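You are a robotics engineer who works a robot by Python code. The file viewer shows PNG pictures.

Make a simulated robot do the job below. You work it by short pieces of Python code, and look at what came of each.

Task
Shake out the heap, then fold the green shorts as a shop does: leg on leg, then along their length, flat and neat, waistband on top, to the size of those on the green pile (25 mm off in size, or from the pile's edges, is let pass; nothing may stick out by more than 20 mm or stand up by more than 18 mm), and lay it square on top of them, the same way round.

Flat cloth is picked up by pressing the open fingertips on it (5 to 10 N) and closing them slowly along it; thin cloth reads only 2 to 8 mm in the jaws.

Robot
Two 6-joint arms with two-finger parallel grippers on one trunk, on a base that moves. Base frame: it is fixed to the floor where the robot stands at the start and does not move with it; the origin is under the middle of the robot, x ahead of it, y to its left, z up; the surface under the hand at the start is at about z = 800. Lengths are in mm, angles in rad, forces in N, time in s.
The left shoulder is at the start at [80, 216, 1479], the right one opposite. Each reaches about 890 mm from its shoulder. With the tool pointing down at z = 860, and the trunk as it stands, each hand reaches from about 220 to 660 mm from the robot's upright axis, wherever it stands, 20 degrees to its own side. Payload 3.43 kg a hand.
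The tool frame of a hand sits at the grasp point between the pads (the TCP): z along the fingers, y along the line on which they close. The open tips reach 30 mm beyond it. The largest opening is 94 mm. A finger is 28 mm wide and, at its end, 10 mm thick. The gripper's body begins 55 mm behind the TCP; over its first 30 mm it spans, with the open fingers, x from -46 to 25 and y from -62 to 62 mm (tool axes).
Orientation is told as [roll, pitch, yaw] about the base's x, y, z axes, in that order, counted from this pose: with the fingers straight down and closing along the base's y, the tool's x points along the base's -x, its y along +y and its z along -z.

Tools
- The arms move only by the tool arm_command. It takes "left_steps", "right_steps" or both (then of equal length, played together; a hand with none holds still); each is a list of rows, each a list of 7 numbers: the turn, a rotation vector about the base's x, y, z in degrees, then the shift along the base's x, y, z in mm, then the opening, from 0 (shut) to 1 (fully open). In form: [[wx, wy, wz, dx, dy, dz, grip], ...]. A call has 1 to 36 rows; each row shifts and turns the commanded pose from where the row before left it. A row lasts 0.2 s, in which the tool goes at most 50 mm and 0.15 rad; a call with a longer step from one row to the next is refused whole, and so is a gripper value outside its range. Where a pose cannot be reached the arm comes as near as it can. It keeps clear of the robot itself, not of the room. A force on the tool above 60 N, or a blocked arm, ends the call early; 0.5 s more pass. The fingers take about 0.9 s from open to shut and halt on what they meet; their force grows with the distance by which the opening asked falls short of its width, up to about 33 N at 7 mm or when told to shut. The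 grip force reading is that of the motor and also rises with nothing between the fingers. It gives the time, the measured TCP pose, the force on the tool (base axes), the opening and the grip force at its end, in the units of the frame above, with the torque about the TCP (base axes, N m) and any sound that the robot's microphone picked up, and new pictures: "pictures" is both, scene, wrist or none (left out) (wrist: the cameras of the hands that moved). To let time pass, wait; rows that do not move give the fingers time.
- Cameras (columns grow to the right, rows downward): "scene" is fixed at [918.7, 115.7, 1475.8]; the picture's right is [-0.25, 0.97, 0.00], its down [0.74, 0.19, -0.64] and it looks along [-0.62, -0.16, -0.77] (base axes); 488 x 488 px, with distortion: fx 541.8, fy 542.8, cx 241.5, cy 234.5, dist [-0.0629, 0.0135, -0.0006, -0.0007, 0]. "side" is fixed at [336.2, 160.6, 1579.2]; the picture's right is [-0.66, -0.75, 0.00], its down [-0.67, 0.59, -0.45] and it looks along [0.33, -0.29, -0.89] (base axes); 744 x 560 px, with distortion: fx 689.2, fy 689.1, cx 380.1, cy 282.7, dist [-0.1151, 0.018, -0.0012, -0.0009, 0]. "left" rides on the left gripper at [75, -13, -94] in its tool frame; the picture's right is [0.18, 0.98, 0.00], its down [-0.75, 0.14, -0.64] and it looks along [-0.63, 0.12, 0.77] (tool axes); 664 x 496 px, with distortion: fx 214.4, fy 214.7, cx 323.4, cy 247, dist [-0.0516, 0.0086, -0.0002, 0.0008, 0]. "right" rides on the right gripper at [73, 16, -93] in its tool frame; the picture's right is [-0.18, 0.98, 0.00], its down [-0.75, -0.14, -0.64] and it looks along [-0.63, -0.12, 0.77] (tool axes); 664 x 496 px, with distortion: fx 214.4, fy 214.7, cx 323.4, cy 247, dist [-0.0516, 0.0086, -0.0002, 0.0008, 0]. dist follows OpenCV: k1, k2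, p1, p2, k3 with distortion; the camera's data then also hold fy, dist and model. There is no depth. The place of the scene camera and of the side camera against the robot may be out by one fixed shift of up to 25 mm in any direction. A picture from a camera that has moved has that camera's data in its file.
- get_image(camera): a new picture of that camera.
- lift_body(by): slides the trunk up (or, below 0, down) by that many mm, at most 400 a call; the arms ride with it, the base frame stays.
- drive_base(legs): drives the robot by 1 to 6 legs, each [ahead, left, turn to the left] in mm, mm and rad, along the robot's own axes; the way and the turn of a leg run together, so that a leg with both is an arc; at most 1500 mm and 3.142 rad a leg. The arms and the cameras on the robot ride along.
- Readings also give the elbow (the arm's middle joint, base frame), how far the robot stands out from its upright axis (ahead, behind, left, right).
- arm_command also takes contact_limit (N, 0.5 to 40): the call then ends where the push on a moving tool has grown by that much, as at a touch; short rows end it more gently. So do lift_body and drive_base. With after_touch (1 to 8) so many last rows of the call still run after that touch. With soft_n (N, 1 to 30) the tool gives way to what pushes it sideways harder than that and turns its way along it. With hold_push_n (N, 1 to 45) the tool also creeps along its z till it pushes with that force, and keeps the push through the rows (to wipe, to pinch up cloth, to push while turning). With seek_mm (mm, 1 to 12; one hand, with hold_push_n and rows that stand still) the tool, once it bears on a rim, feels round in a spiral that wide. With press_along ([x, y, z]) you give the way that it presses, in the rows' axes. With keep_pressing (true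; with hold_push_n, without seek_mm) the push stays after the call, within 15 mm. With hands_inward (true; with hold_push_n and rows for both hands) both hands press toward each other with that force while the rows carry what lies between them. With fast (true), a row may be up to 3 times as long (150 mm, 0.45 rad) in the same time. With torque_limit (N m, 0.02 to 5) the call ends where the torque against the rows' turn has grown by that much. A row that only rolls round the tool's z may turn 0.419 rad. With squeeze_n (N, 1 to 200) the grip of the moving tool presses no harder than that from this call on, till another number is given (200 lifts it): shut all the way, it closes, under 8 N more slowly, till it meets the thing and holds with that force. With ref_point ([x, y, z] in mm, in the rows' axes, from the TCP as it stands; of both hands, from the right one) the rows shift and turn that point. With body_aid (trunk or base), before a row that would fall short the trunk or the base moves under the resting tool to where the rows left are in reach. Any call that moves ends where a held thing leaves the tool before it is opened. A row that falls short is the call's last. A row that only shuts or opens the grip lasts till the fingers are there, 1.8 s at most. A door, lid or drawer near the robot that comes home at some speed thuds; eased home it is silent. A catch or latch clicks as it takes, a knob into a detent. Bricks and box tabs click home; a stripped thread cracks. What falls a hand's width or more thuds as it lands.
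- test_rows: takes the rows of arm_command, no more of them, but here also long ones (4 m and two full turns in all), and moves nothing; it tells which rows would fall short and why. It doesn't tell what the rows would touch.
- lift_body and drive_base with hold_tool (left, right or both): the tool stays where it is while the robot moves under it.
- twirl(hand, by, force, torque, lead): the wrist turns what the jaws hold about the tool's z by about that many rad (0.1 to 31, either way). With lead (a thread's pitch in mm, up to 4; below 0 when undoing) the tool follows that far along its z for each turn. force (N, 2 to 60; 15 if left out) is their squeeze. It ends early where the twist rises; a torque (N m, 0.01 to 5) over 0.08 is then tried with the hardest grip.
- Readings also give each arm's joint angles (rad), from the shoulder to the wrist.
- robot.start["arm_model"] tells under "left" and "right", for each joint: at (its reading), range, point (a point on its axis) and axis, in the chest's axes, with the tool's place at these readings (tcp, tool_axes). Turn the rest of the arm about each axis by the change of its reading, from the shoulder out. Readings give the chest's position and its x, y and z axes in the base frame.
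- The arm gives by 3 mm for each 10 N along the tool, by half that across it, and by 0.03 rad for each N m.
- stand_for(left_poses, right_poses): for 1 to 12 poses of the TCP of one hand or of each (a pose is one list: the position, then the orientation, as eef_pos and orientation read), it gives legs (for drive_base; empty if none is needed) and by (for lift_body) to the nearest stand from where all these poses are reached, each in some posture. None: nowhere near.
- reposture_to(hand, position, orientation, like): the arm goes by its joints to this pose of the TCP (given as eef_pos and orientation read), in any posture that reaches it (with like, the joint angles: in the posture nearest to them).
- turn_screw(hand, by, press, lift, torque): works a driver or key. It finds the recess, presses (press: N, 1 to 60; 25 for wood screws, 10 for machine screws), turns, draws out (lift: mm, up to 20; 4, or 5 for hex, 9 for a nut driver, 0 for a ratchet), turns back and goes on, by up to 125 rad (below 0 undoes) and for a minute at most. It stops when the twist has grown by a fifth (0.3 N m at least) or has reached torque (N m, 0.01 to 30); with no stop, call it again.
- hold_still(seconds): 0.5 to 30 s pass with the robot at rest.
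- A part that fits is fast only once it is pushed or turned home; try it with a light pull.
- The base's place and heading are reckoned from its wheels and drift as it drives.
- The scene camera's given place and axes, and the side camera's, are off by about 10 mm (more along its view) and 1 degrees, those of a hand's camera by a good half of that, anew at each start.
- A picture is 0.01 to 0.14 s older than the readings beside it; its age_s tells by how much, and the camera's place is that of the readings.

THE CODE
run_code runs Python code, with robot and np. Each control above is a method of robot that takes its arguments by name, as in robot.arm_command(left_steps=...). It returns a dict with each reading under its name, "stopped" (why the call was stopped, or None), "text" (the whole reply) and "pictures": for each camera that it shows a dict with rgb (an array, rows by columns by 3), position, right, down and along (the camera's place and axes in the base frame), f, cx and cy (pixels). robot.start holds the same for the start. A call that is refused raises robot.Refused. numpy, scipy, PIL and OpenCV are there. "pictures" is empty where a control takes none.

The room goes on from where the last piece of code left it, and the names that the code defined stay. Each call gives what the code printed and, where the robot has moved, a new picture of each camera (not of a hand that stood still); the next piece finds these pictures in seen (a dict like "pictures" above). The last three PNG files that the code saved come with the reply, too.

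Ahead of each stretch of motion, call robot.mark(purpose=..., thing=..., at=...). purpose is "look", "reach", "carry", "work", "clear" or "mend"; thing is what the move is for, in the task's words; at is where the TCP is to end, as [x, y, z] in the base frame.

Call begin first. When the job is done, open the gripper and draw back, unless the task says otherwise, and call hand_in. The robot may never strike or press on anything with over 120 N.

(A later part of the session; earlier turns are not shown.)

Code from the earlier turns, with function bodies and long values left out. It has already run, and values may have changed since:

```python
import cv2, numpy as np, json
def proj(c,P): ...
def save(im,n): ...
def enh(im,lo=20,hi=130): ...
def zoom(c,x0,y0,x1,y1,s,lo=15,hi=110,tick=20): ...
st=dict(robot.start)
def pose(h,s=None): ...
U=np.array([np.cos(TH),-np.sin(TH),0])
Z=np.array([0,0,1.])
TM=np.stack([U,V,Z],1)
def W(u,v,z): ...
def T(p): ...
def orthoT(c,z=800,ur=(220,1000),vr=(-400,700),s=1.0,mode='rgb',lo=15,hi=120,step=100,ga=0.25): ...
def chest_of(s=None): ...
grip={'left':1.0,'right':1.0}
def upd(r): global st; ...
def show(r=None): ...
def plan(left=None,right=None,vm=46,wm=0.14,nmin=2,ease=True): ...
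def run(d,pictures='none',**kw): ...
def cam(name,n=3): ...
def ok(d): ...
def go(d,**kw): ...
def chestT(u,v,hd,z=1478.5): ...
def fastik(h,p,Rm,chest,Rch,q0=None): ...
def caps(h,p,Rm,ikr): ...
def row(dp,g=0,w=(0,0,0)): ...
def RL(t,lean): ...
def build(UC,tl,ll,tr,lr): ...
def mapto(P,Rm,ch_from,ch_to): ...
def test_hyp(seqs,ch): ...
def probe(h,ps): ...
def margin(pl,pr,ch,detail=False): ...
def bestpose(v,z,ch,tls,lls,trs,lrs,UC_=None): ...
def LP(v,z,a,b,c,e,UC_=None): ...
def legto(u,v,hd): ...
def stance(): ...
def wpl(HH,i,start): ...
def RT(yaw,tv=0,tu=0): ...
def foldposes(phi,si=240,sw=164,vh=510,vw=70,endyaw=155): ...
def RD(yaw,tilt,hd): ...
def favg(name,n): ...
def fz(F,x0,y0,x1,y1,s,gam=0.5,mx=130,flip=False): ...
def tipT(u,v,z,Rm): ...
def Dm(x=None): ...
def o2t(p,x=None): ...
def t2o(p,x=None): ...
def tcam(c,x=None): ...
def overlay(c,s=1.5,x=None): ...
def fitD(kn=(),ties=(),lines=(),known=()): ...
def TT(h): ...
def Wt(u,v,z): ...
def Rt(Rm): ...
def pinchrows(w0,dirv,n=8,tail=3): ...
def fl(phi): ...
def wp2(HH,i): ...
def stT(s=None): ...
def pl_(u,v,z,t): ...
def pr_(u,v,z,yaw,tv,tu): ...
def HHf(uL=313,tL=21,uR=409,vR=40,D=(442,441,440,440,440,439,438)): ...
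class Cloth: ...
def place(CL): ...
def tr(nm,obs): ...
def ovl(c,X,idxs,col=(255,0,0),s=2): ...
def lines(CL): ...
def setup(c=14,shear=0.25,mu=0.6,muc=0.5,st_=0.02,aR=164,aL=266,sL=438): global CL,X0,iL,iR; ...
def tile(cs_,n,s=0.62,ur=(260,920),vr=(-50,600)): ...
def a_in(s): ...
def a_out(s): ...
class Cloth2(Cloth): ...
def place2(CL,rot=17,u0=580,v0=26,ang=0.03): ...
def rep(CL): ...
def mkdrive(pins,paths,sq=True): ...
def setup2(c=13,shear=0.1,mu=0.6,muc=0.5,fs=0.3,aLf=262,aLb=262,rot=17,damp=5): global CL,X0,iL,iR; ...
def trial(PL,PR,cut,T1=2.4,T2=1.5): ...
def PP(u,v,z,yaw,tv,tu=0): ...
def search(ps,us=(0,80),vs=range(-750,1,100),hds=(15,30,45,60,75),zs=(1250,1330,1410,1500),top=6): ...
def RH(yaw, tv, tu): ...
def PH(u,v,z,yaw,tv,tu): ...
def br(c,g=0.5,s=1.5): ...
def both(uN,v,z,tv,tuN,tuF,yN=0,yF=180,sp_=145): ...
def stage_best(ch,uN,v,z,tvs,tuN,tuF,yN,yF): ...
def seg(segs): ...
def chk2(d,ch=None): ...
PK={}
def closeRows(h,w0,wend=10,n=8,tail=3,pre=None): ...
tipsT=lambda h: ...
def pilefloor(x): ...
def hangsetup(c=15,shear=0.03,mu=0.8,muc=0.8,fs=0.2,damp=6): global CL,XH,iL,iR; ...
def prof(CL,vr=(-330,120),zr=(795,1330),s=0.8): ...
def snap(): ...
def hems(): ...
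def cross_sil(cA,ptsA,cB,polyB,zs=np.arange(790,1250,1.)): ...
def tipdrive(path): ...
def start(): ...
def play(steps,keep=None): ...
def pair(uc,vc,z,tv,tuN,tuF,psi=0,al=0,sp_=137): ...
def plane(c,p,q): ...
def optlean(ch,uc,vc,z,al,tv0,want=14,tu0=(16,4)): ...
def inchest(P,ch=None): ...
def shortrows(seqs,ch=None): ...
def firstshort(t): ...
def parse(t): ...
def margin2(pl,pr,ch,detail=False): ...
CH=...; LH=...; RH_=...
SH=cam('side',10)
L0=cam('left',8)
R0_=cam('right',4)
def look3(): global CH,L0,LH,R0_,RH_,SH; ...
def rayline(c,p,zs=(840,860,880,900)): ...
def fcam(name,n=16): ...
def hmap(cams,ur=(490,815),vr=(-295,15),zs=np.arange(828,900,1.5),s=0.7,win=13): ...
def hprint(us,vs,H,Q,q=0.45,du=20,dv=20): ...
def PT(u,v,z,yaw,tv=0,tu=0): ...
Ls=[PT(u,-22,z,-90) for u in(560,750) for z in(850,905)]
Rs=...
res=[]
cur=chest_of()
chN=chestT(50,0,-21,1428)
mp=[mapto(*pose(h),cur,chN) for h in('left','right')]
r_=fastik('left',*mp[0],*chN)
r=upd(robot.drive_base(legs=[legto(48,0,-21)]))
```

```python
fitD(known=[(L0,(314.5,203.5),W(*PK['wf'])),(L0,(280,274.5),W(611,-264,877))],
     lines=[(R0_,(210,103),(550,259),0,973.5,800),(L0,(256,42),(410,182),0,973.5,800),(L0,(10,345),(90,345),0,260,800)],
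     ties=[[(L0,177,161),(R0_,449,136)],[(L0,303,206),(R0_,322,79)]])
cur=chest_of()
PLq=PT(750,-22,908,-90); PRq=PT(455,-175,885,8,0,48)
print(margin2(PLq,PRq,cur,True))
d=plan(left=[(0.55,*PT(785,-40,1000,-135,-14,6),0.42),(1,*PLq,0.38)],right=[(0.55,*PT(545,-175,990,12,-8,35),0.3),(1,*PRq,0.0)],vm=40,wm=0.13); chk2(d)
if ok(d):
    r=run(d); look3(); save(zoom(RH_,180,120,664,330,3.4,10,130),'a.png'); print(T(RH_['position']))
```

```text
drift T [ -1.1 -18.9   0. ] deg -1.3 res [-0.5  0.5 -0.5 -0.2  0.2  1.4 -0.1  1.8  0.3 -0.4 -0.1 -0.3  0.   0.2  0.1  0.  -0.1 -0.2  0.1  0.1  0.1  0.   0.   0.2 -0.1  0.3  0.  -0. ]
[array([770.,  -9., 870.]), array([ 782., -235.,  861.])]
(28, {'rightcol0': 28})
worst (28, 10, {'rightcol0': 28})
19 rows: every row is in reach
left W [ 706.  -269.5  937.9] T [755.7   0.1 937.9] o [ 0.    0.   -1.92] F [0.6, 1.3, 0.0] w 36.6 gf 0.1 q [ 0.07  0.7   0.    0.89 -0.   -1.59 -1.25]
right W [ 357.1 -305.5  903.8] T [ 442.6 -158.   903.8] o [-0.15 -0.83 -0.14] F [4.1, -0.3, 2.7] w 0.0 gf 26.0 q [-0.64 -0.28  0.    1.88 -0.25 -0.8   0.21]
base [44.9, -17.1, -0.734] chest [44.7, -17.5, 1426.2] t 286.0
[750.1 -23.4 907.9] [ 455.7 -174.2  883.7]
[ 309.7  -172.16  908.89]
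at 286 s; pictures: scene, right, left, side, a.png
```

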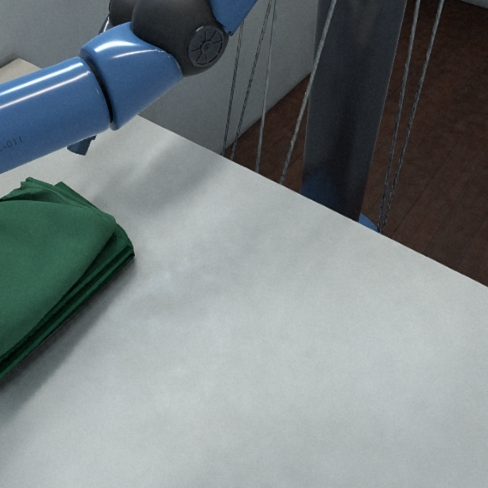

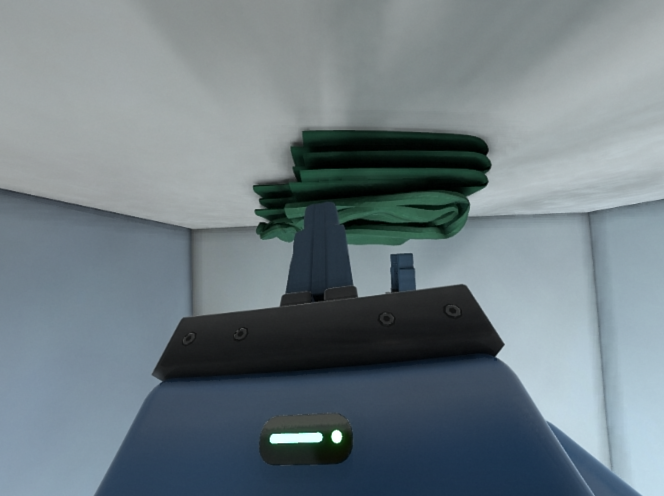

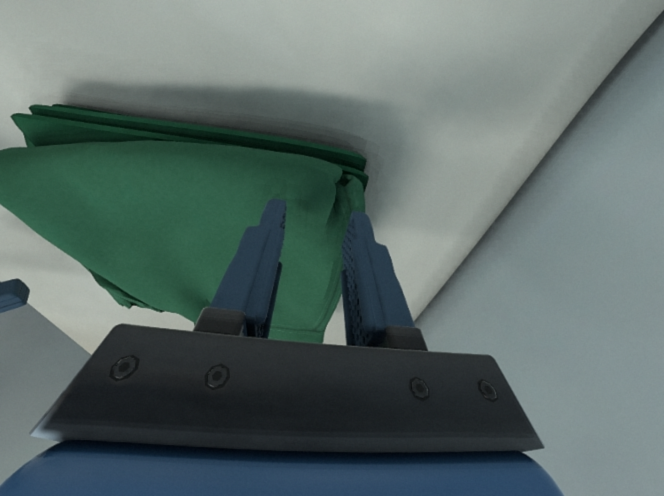

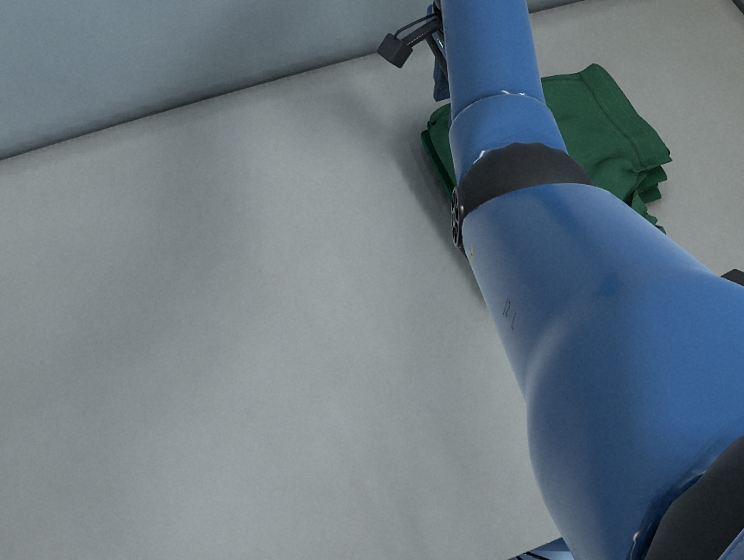

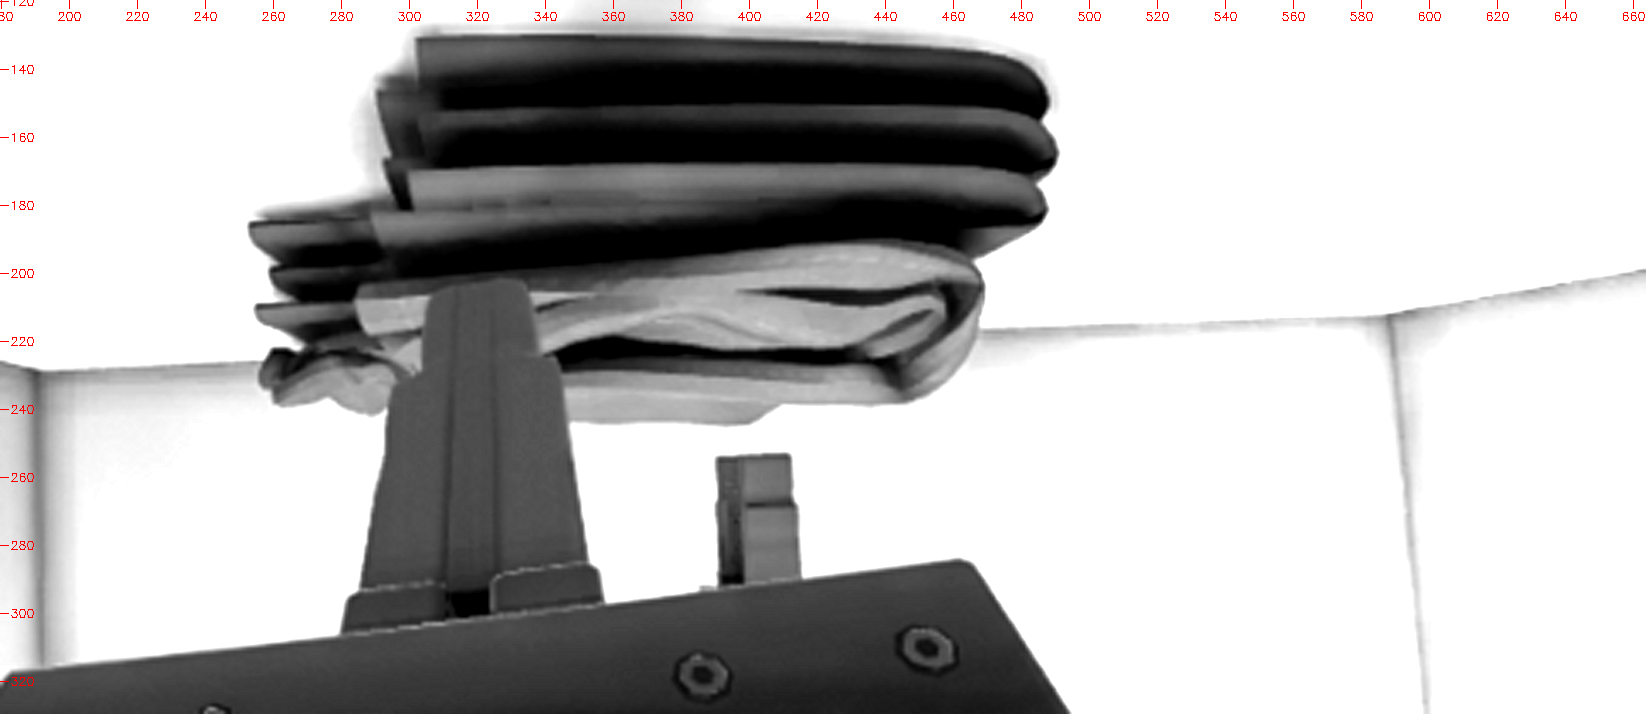

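```python
def profile(c,u,vr=(-300,30),zr=(795,915),s=4,lo=10,hi=130):
    vs=vr[1]-np.arange(int((vr[1]-vr[0])*s))/s; zs=zr[1]-np.arange(int((zr[1]-zr[0])*s))/s; Zz,Vv=np.meshgrid(zs,vs,indexing='ij')
    uv=proj(c,np.stack([np.full_like(Zz,u),Vv,Zz],-1)@TM.T).astype(np.float32); g=enh(cv2.remap(c['rgb'],uv[...,0],uv[...,1],cv2.INTER_CUBIC),lo,hi); im=np.ascontiguousarray(np.stack([g]*3,-1)); ov=im.copy()
    for z in range(800,zr[1],20): y=int((zr[1]-z)*s); cv2.line(ov,(0,y),(im.shape[1],y),(255,150,0),1); [cv2.putText(i,str(z),(2,y-2),0,0.45,(255,0,0),1) for i in(im,ov)]
    for v in range(vr[0],vr[1],50): x=int((vr[1]-v)*s); cv2.line(ov,(x,0),(x,im.shape[0]),(255,150,0),1); [cv2.putText(i,str(v),(x+2,12),0,0.45,(255,0,0),1) for i in(im,ov)]
    return cv2.addWeighted(im,0.65,ov,0.35,0)
RP0=tcam(cam('right',8)); LP0=tcam(cam('left',6))
save(np.vstack([profile(RP0,535),profile(RP0,785)]),'a.png')
def press(h,z_fast,F,n=7,lift=45,g=None):
    g=grip[h] if g is None else g; p,Rm=pose(h); dz=z_fast-tipsT(h)[2]; k=max(1,int(np.ceil(abs(dz)/25)))
    upd(robot.arm_command(**{h+'_steps':[row(Z*dz/k,g)]*k}))
    r=upd(robot.arm_command(**{h+'_steps':[row(0*Z,g)]*n},hold_push_n=F)); print('pressed at',tipsT(h),st[h+'_force'],r['stopped'])
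robot.mark(purpose='work',thing='green shorts: press the fold flat',at=[float(x) for x in PT(750,-22,852,-90)[0]])
press('left',864,14,n=8)
RP1=tcam(cam('right',6)); save(profile(RP1,750),'b.png')
```

```text
pressed at [751.6 -23.5 856.4] [0.4, 1.3, 11.8] None
at 289 s; pictures: scene, left, side, a.png, b.png
```

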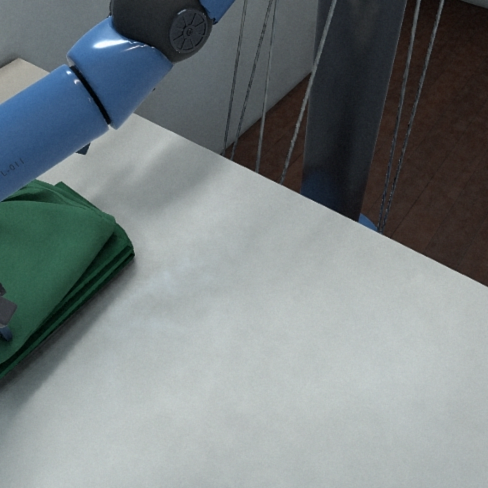

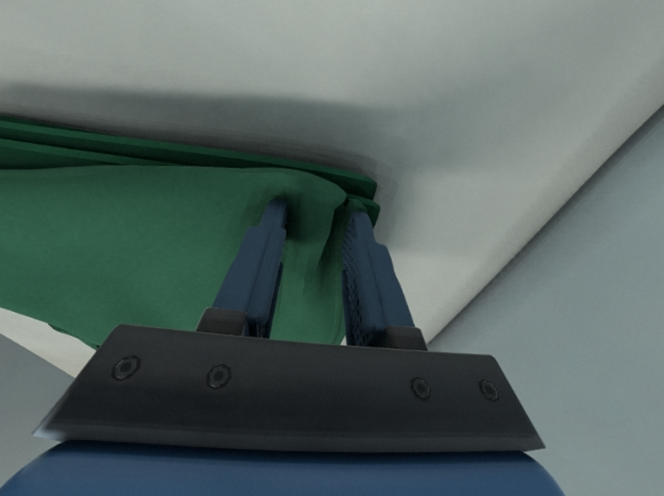

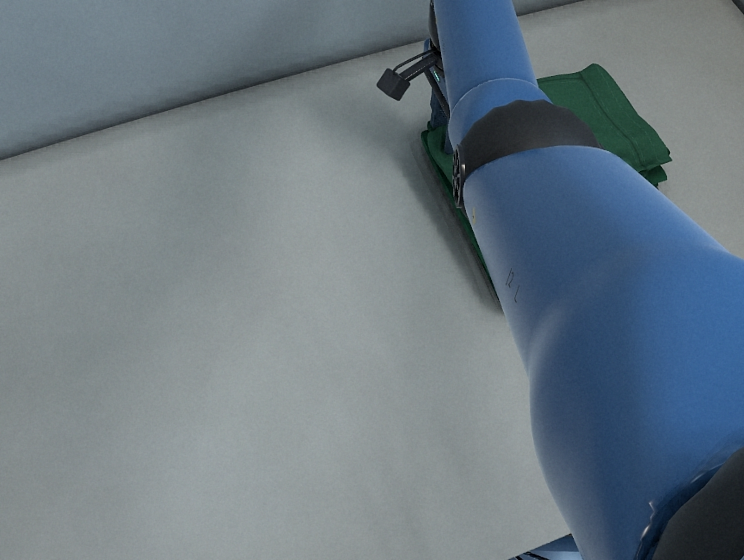

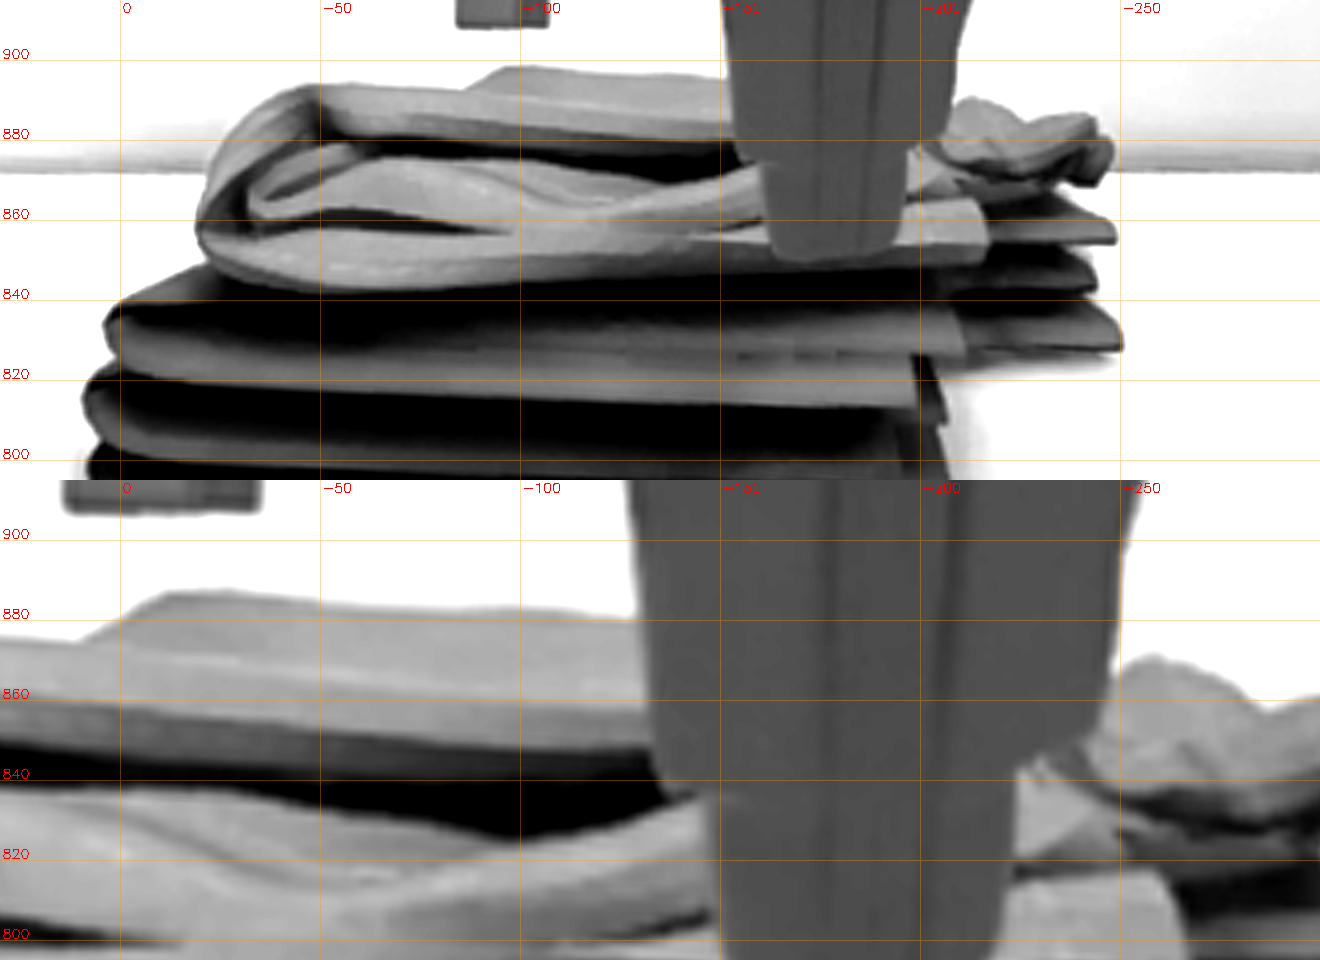

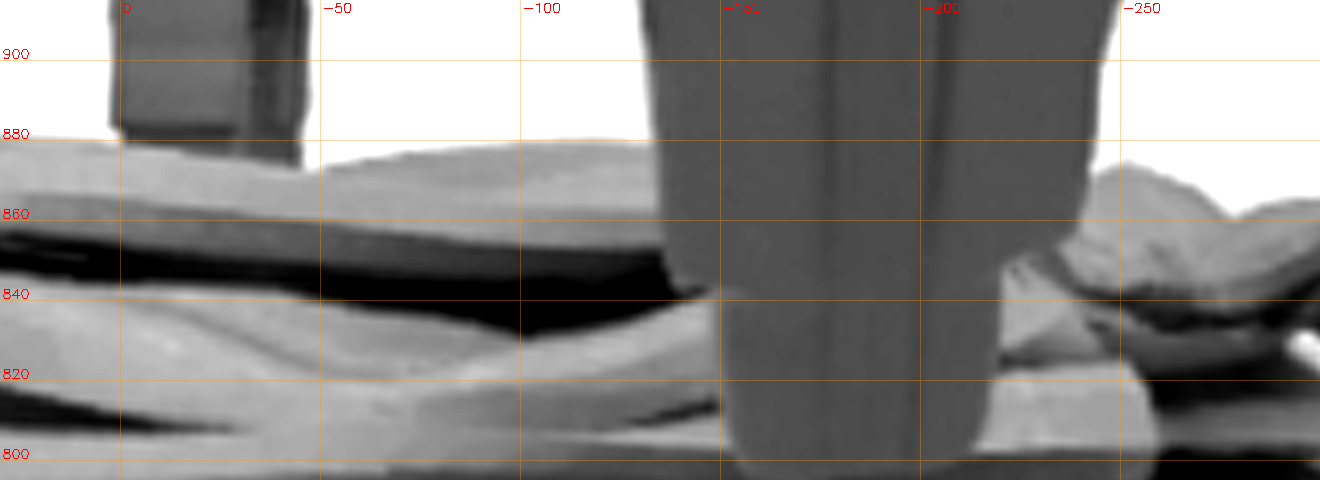

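```python
def hop(h,P,zup=900,vm=35,g=None):
    p,Rm=pose(h); t=tipsT(h); up=p+Z*(zup-t[2])*0.85+0.15*(P[0]-p)*(1,1,0)
    return go(plan(**{h:[(0.45,up,Rm,g),(1,P[0],P[1],g)]},vm=vm))
r=hop('left',PT(660,-22,905,-90))
RP2=tcam(cam('right',8)); LP2=tcam(cam('left',6))
save(np.vstack([profile(RP0,785,zr=(840,915)),profile(RP2,785,zr=(840,915)),profile(RP2,535,zr=(840,915))]),'a.png')
```

```text
6 rows: every row is in reach
left W [ 621.1 -236.5  928.5] T [664.6   0.6 928.5] o [-0.   -0.   -1.91] F [0.2, 1.7, 1.0] w 35.6 gf 0.0 q [ 0.02  0.4   0.    1.37  0.   -1.77 -1.19]
right W [ 357.5 -305.6  903.7] T [ 443.  -158.   903.7] o [-0.15 -0.82 -0.14] F [2.2, -1.1, 2.5] w 0.0 gf 25.7 q [-0.64 -0.28  0.    1.88 -0.25 -0.8   0.21]
base [44.9, -17.1, -0.734] chest [45.4, -17.7, 1426.2] t 291.1
at 291 s; pictures: scene, left, side, a.png
```

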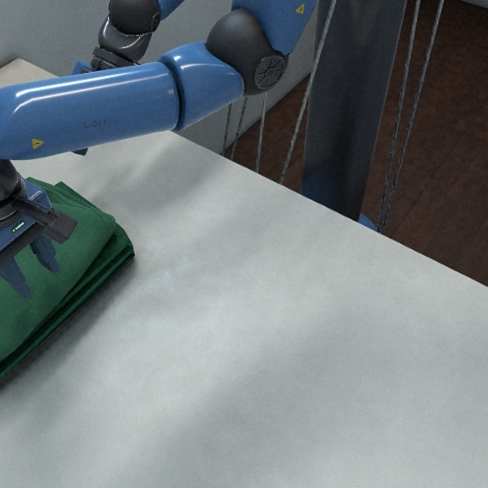

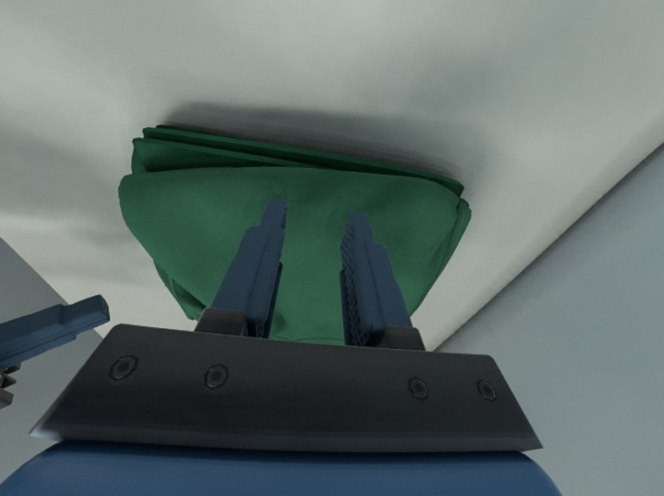

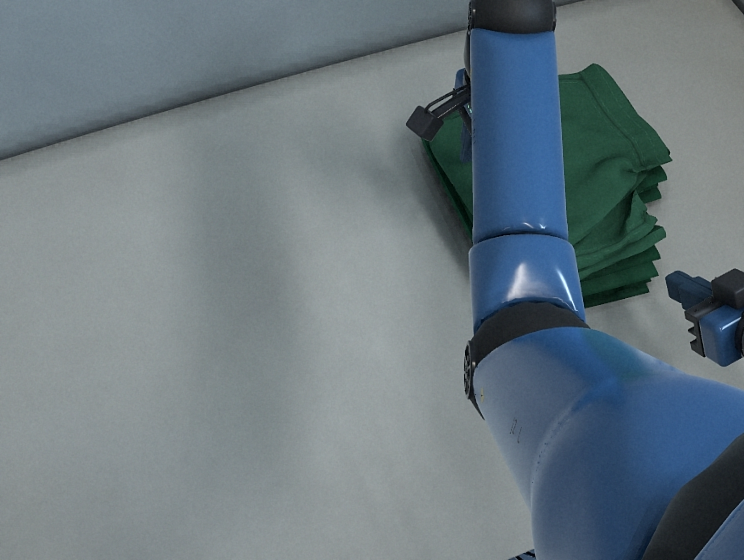

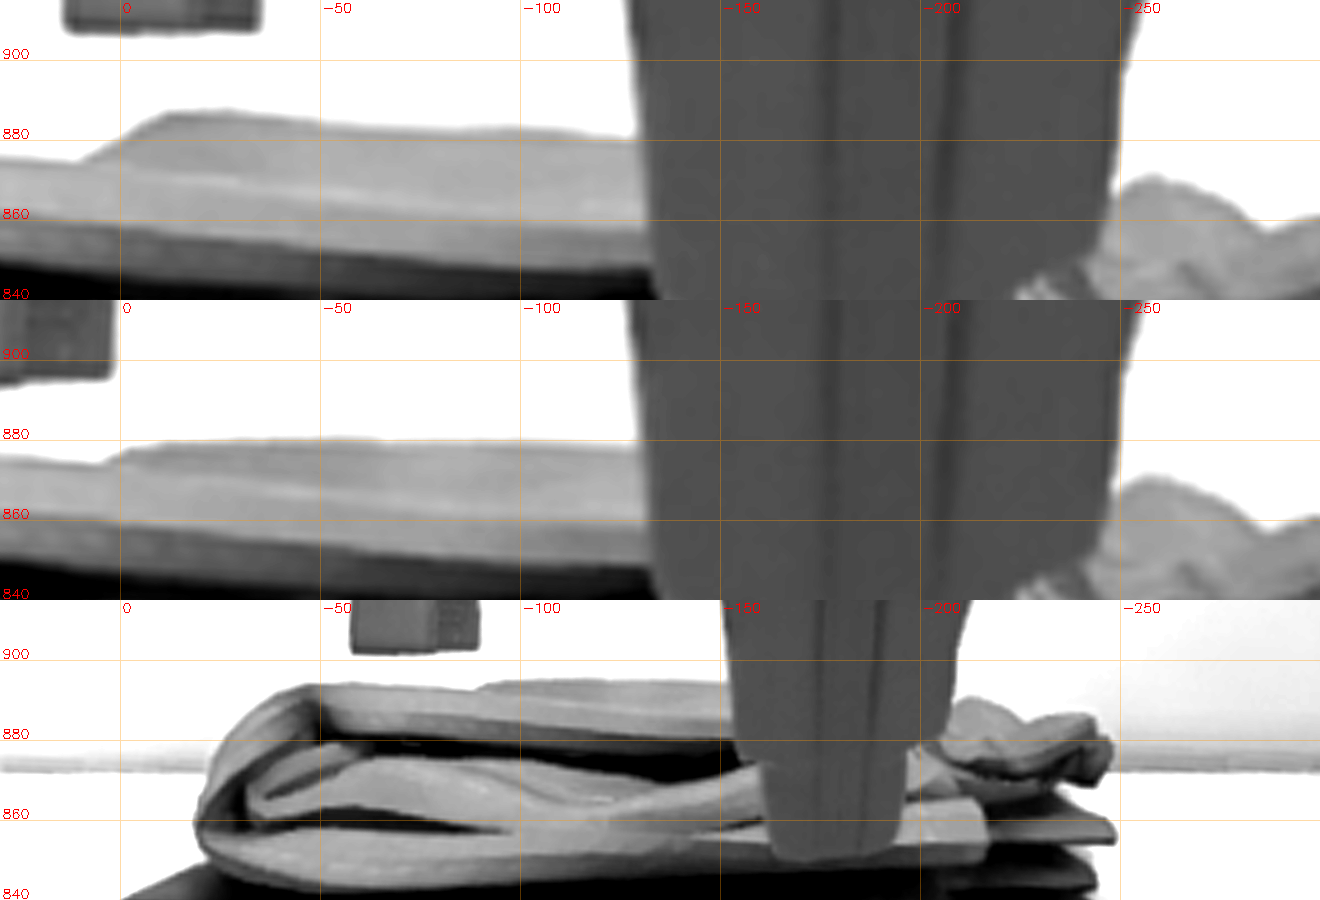

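```python
import inspect
print(tipsT('left'),tipsT('right'))
```

```text
[658.8 -20.9 898.5] [ 456.  -174.2  883.5]
at 291 s; pictures: none, as the robot has not moved
```

```python
look3()
a=profile(R0_,540)
save(a,'p1') if 0 else None
import PIL.Image as PI
PI.fromarray(a).save('/tmp/p1.png')
def up2(c,s=2): return cv2.resize(((c['rgb']/255.)**0.75*255).astype(np.uint8),None,fx=s,fy=s,interpolation=cv2.INTER_CUBIC)
PI.fromarray(up2(CH)).save('/tmp/p2.png')
PI.fromarray(up2(L0)).save('/tmp/p3.png')
```

```text
[658.8 -20.9 898.5] [ 456.  -174.2  883.5]
at 291 s; pictures: p1.png, p2.png, p3.png
```

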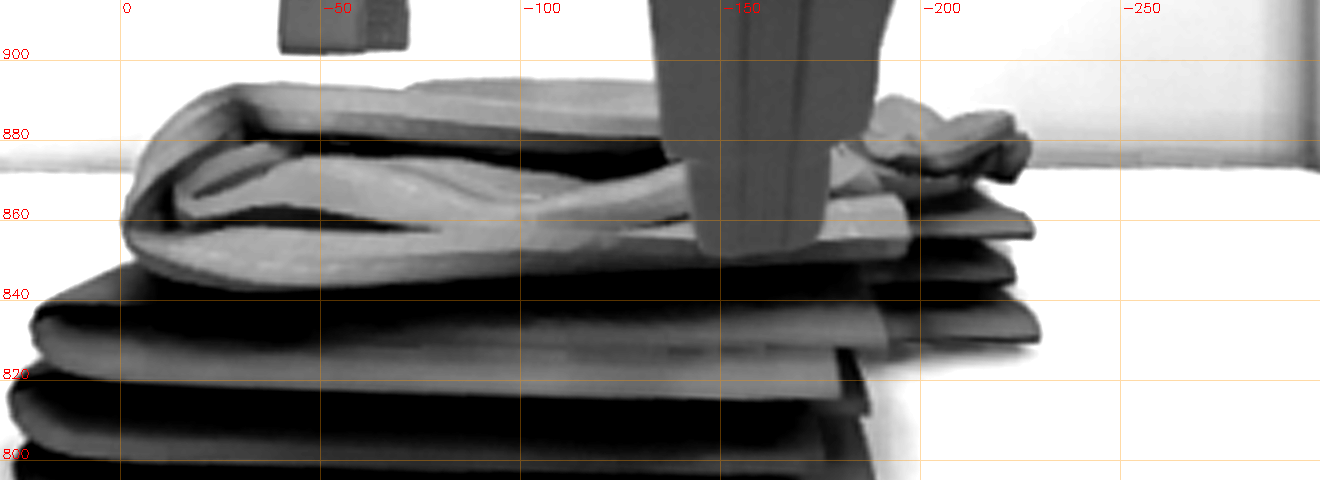

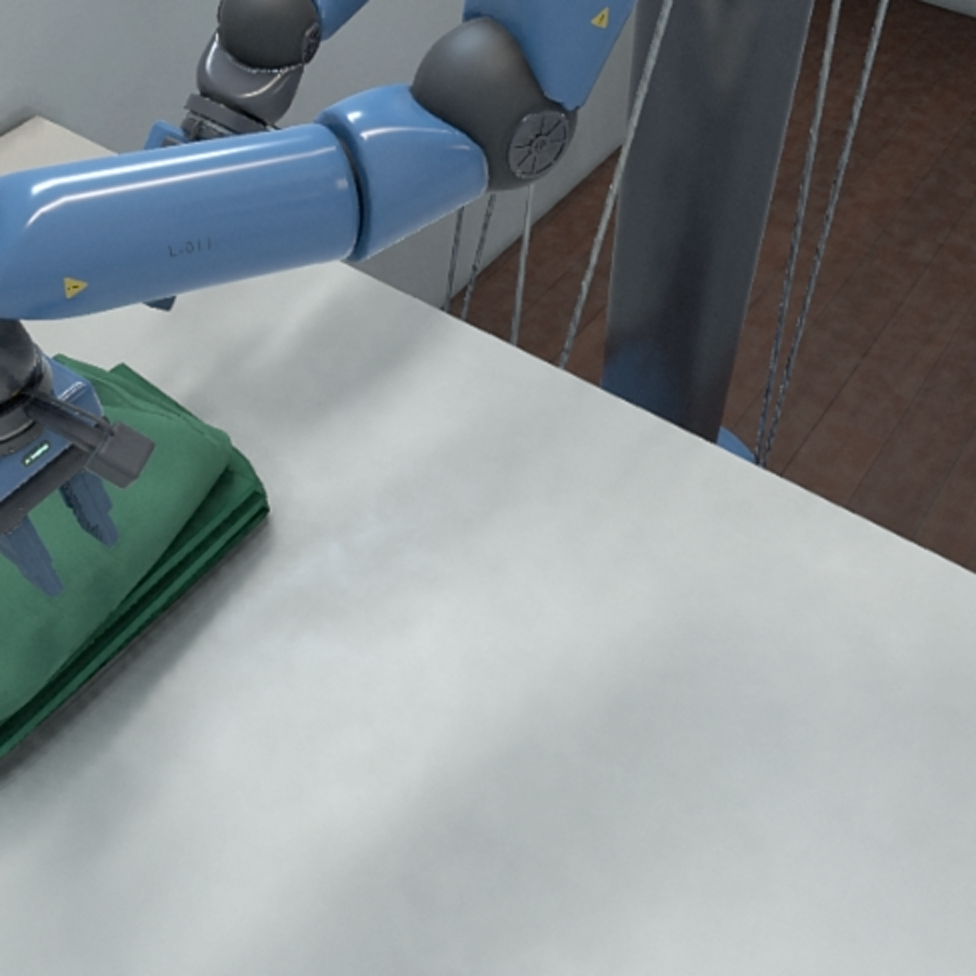

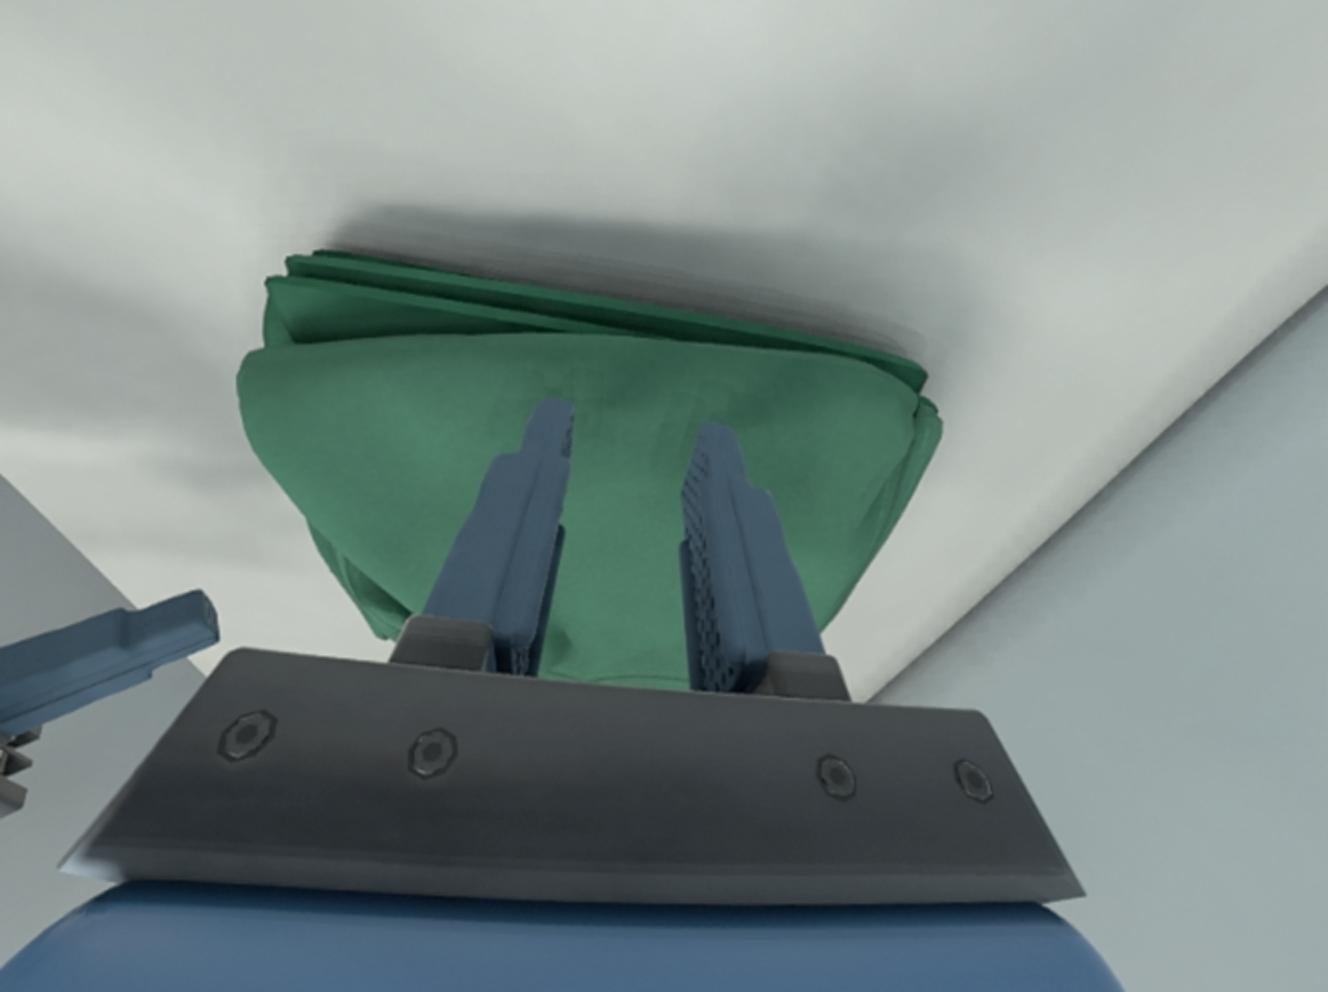

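```python
robot.mark(purpose='work',thing='green shorts (press the fold flat)',at=[float(x) for x in PT(660,-22,856,-90)[0]])
press('left',868,18,n=8)
R1_=cam('right',5); L1_=cam('left',5)
hop('left',PT(572,-34,905,-90),zup=905)
look3()
save(np.vstack([profile(R1_,540),profile(R0_,540)]),'/tmp/p1.png')
save(np.hstack([up2(L1_,1.4),up2(L0,1.4)]),'/tmp/p2.png')
```

```text
pressed at [658.4 -21.  855.5] [-1.4, 4.1, 17.1] None
5 rows: every row is in reach
left W [ 534.5 -219.9  927.3] T [577.8 -14.8 927.3] o [-0.01  0.   -1.92] F [0.8, 2.0, 0.0] w 35.6 gf 0.1 q [-0.09  0.2   0.    1.66  0.   -1.86 -1.09]
right W [ 357.1 -305.4  904. ] T [ 442.6 -157.9  904. ] o [-0.15 -0.82 -0.14] F [5.1, -1.4, 1.7] w 0.0 gf 26.2 q [-0.64 -0.28  0.    1.88 -0.25 -0.8   0.21]
base [44.9, -17.1, -0.734] chest [44.7, -17.3, 1426.2] t 295.8
[571.7 -34.1 897.3] [ 455.6 -174.2  883.9]
at 296 s; pictures: scene, left, side, p1.png, p2.png
```

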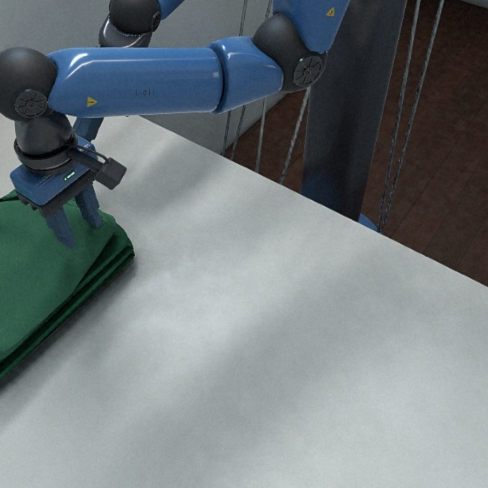

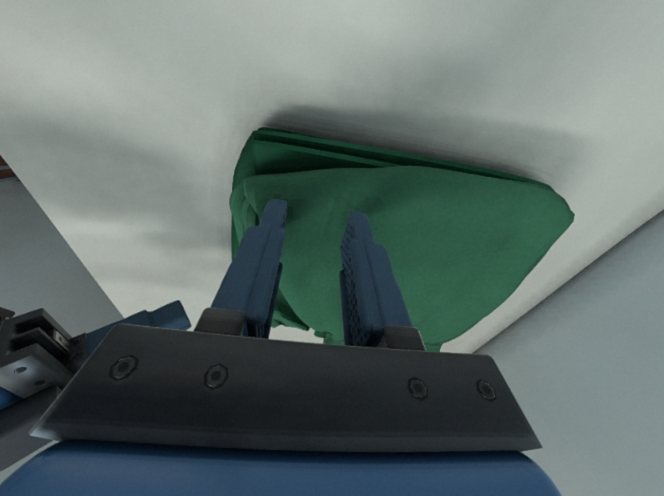

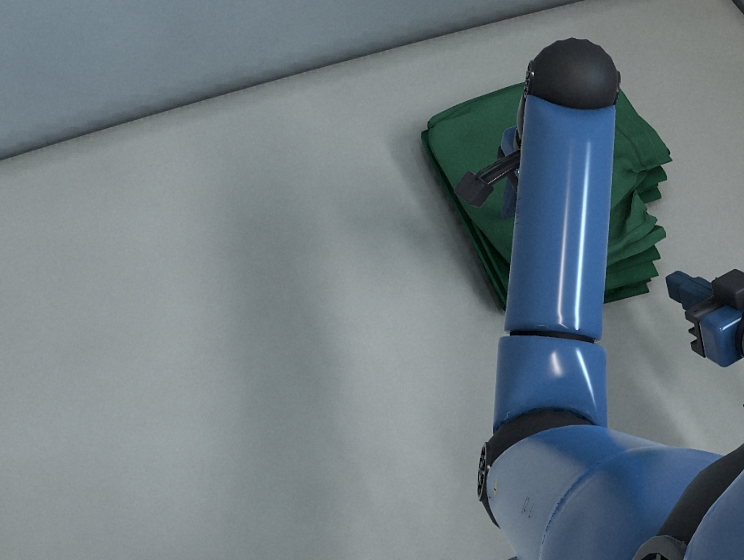

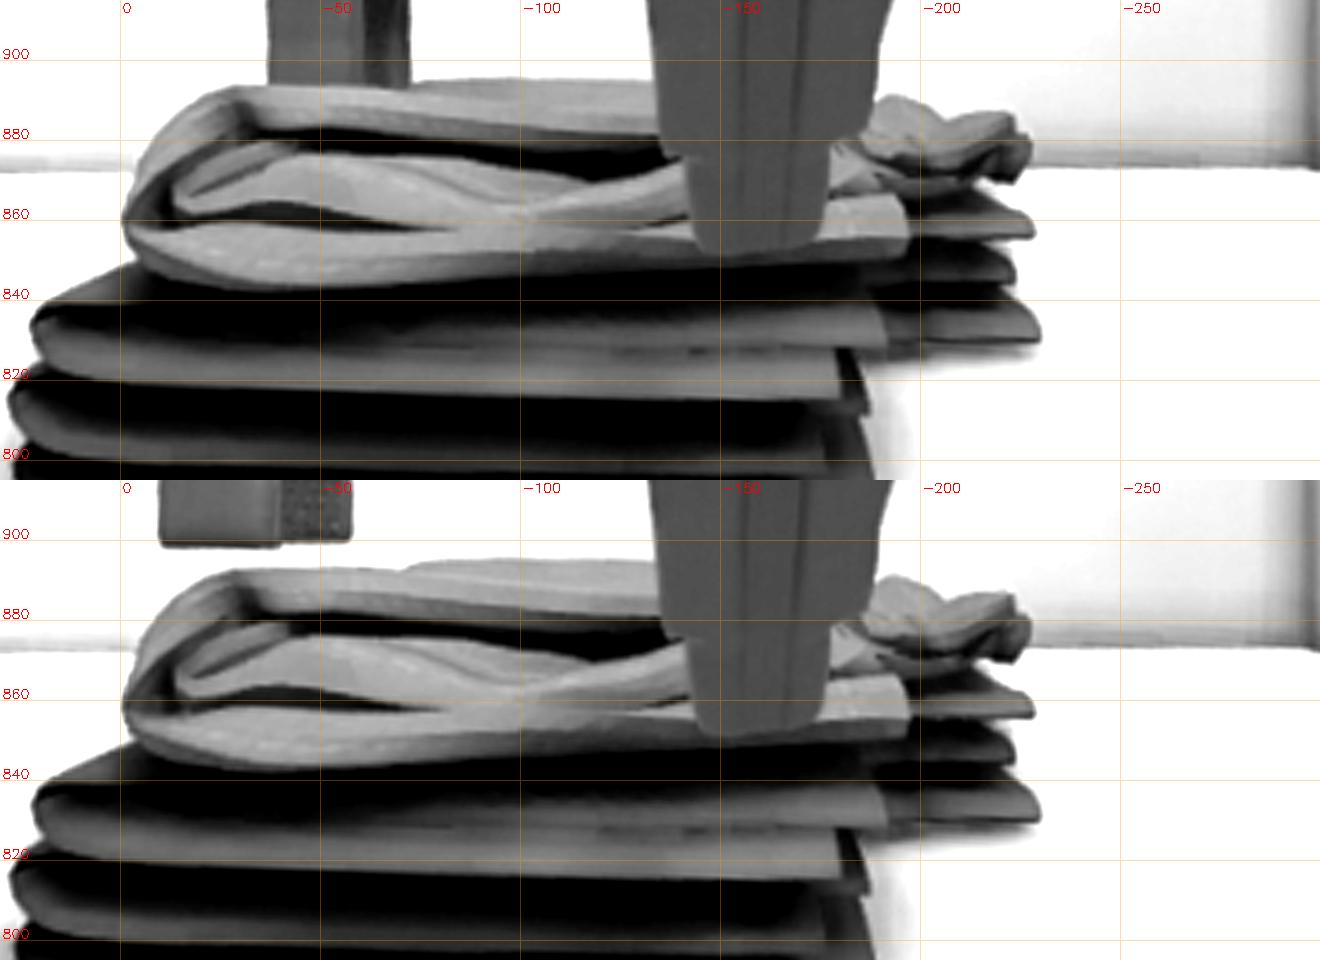

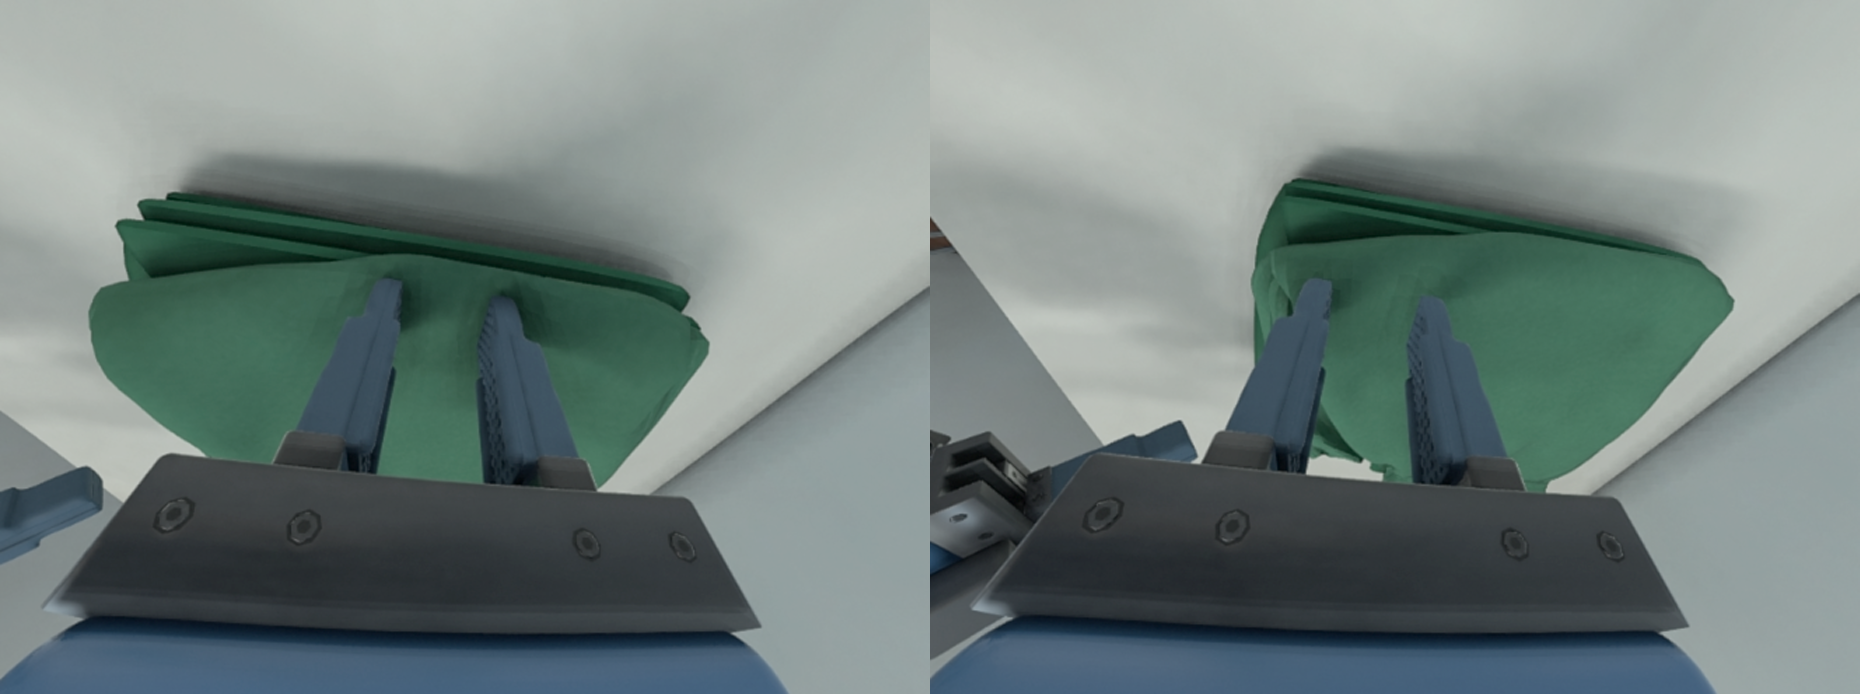

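```python
robot.mark(purpose='work',thing='green shorts (press the near end of the fold flat)',at=[float(x) for x in PT(572,-34,856,-90)[0]])
press('left',868,20,n=10)
R2_=cam('right',5); L2_=cam('left',5)
save(np.vstack([profile(R0_,540),profile(R2_,540)]),'/tmp/p1.png')
save(up2(L2_,2),'/tmp/p2.png')
```

```text
pressed at [572.2 -34.4 855.7] [-1.0, 2.6, 20.3] None
at 305 s; pictures: scene, left, side, p1.png, p2.png
```

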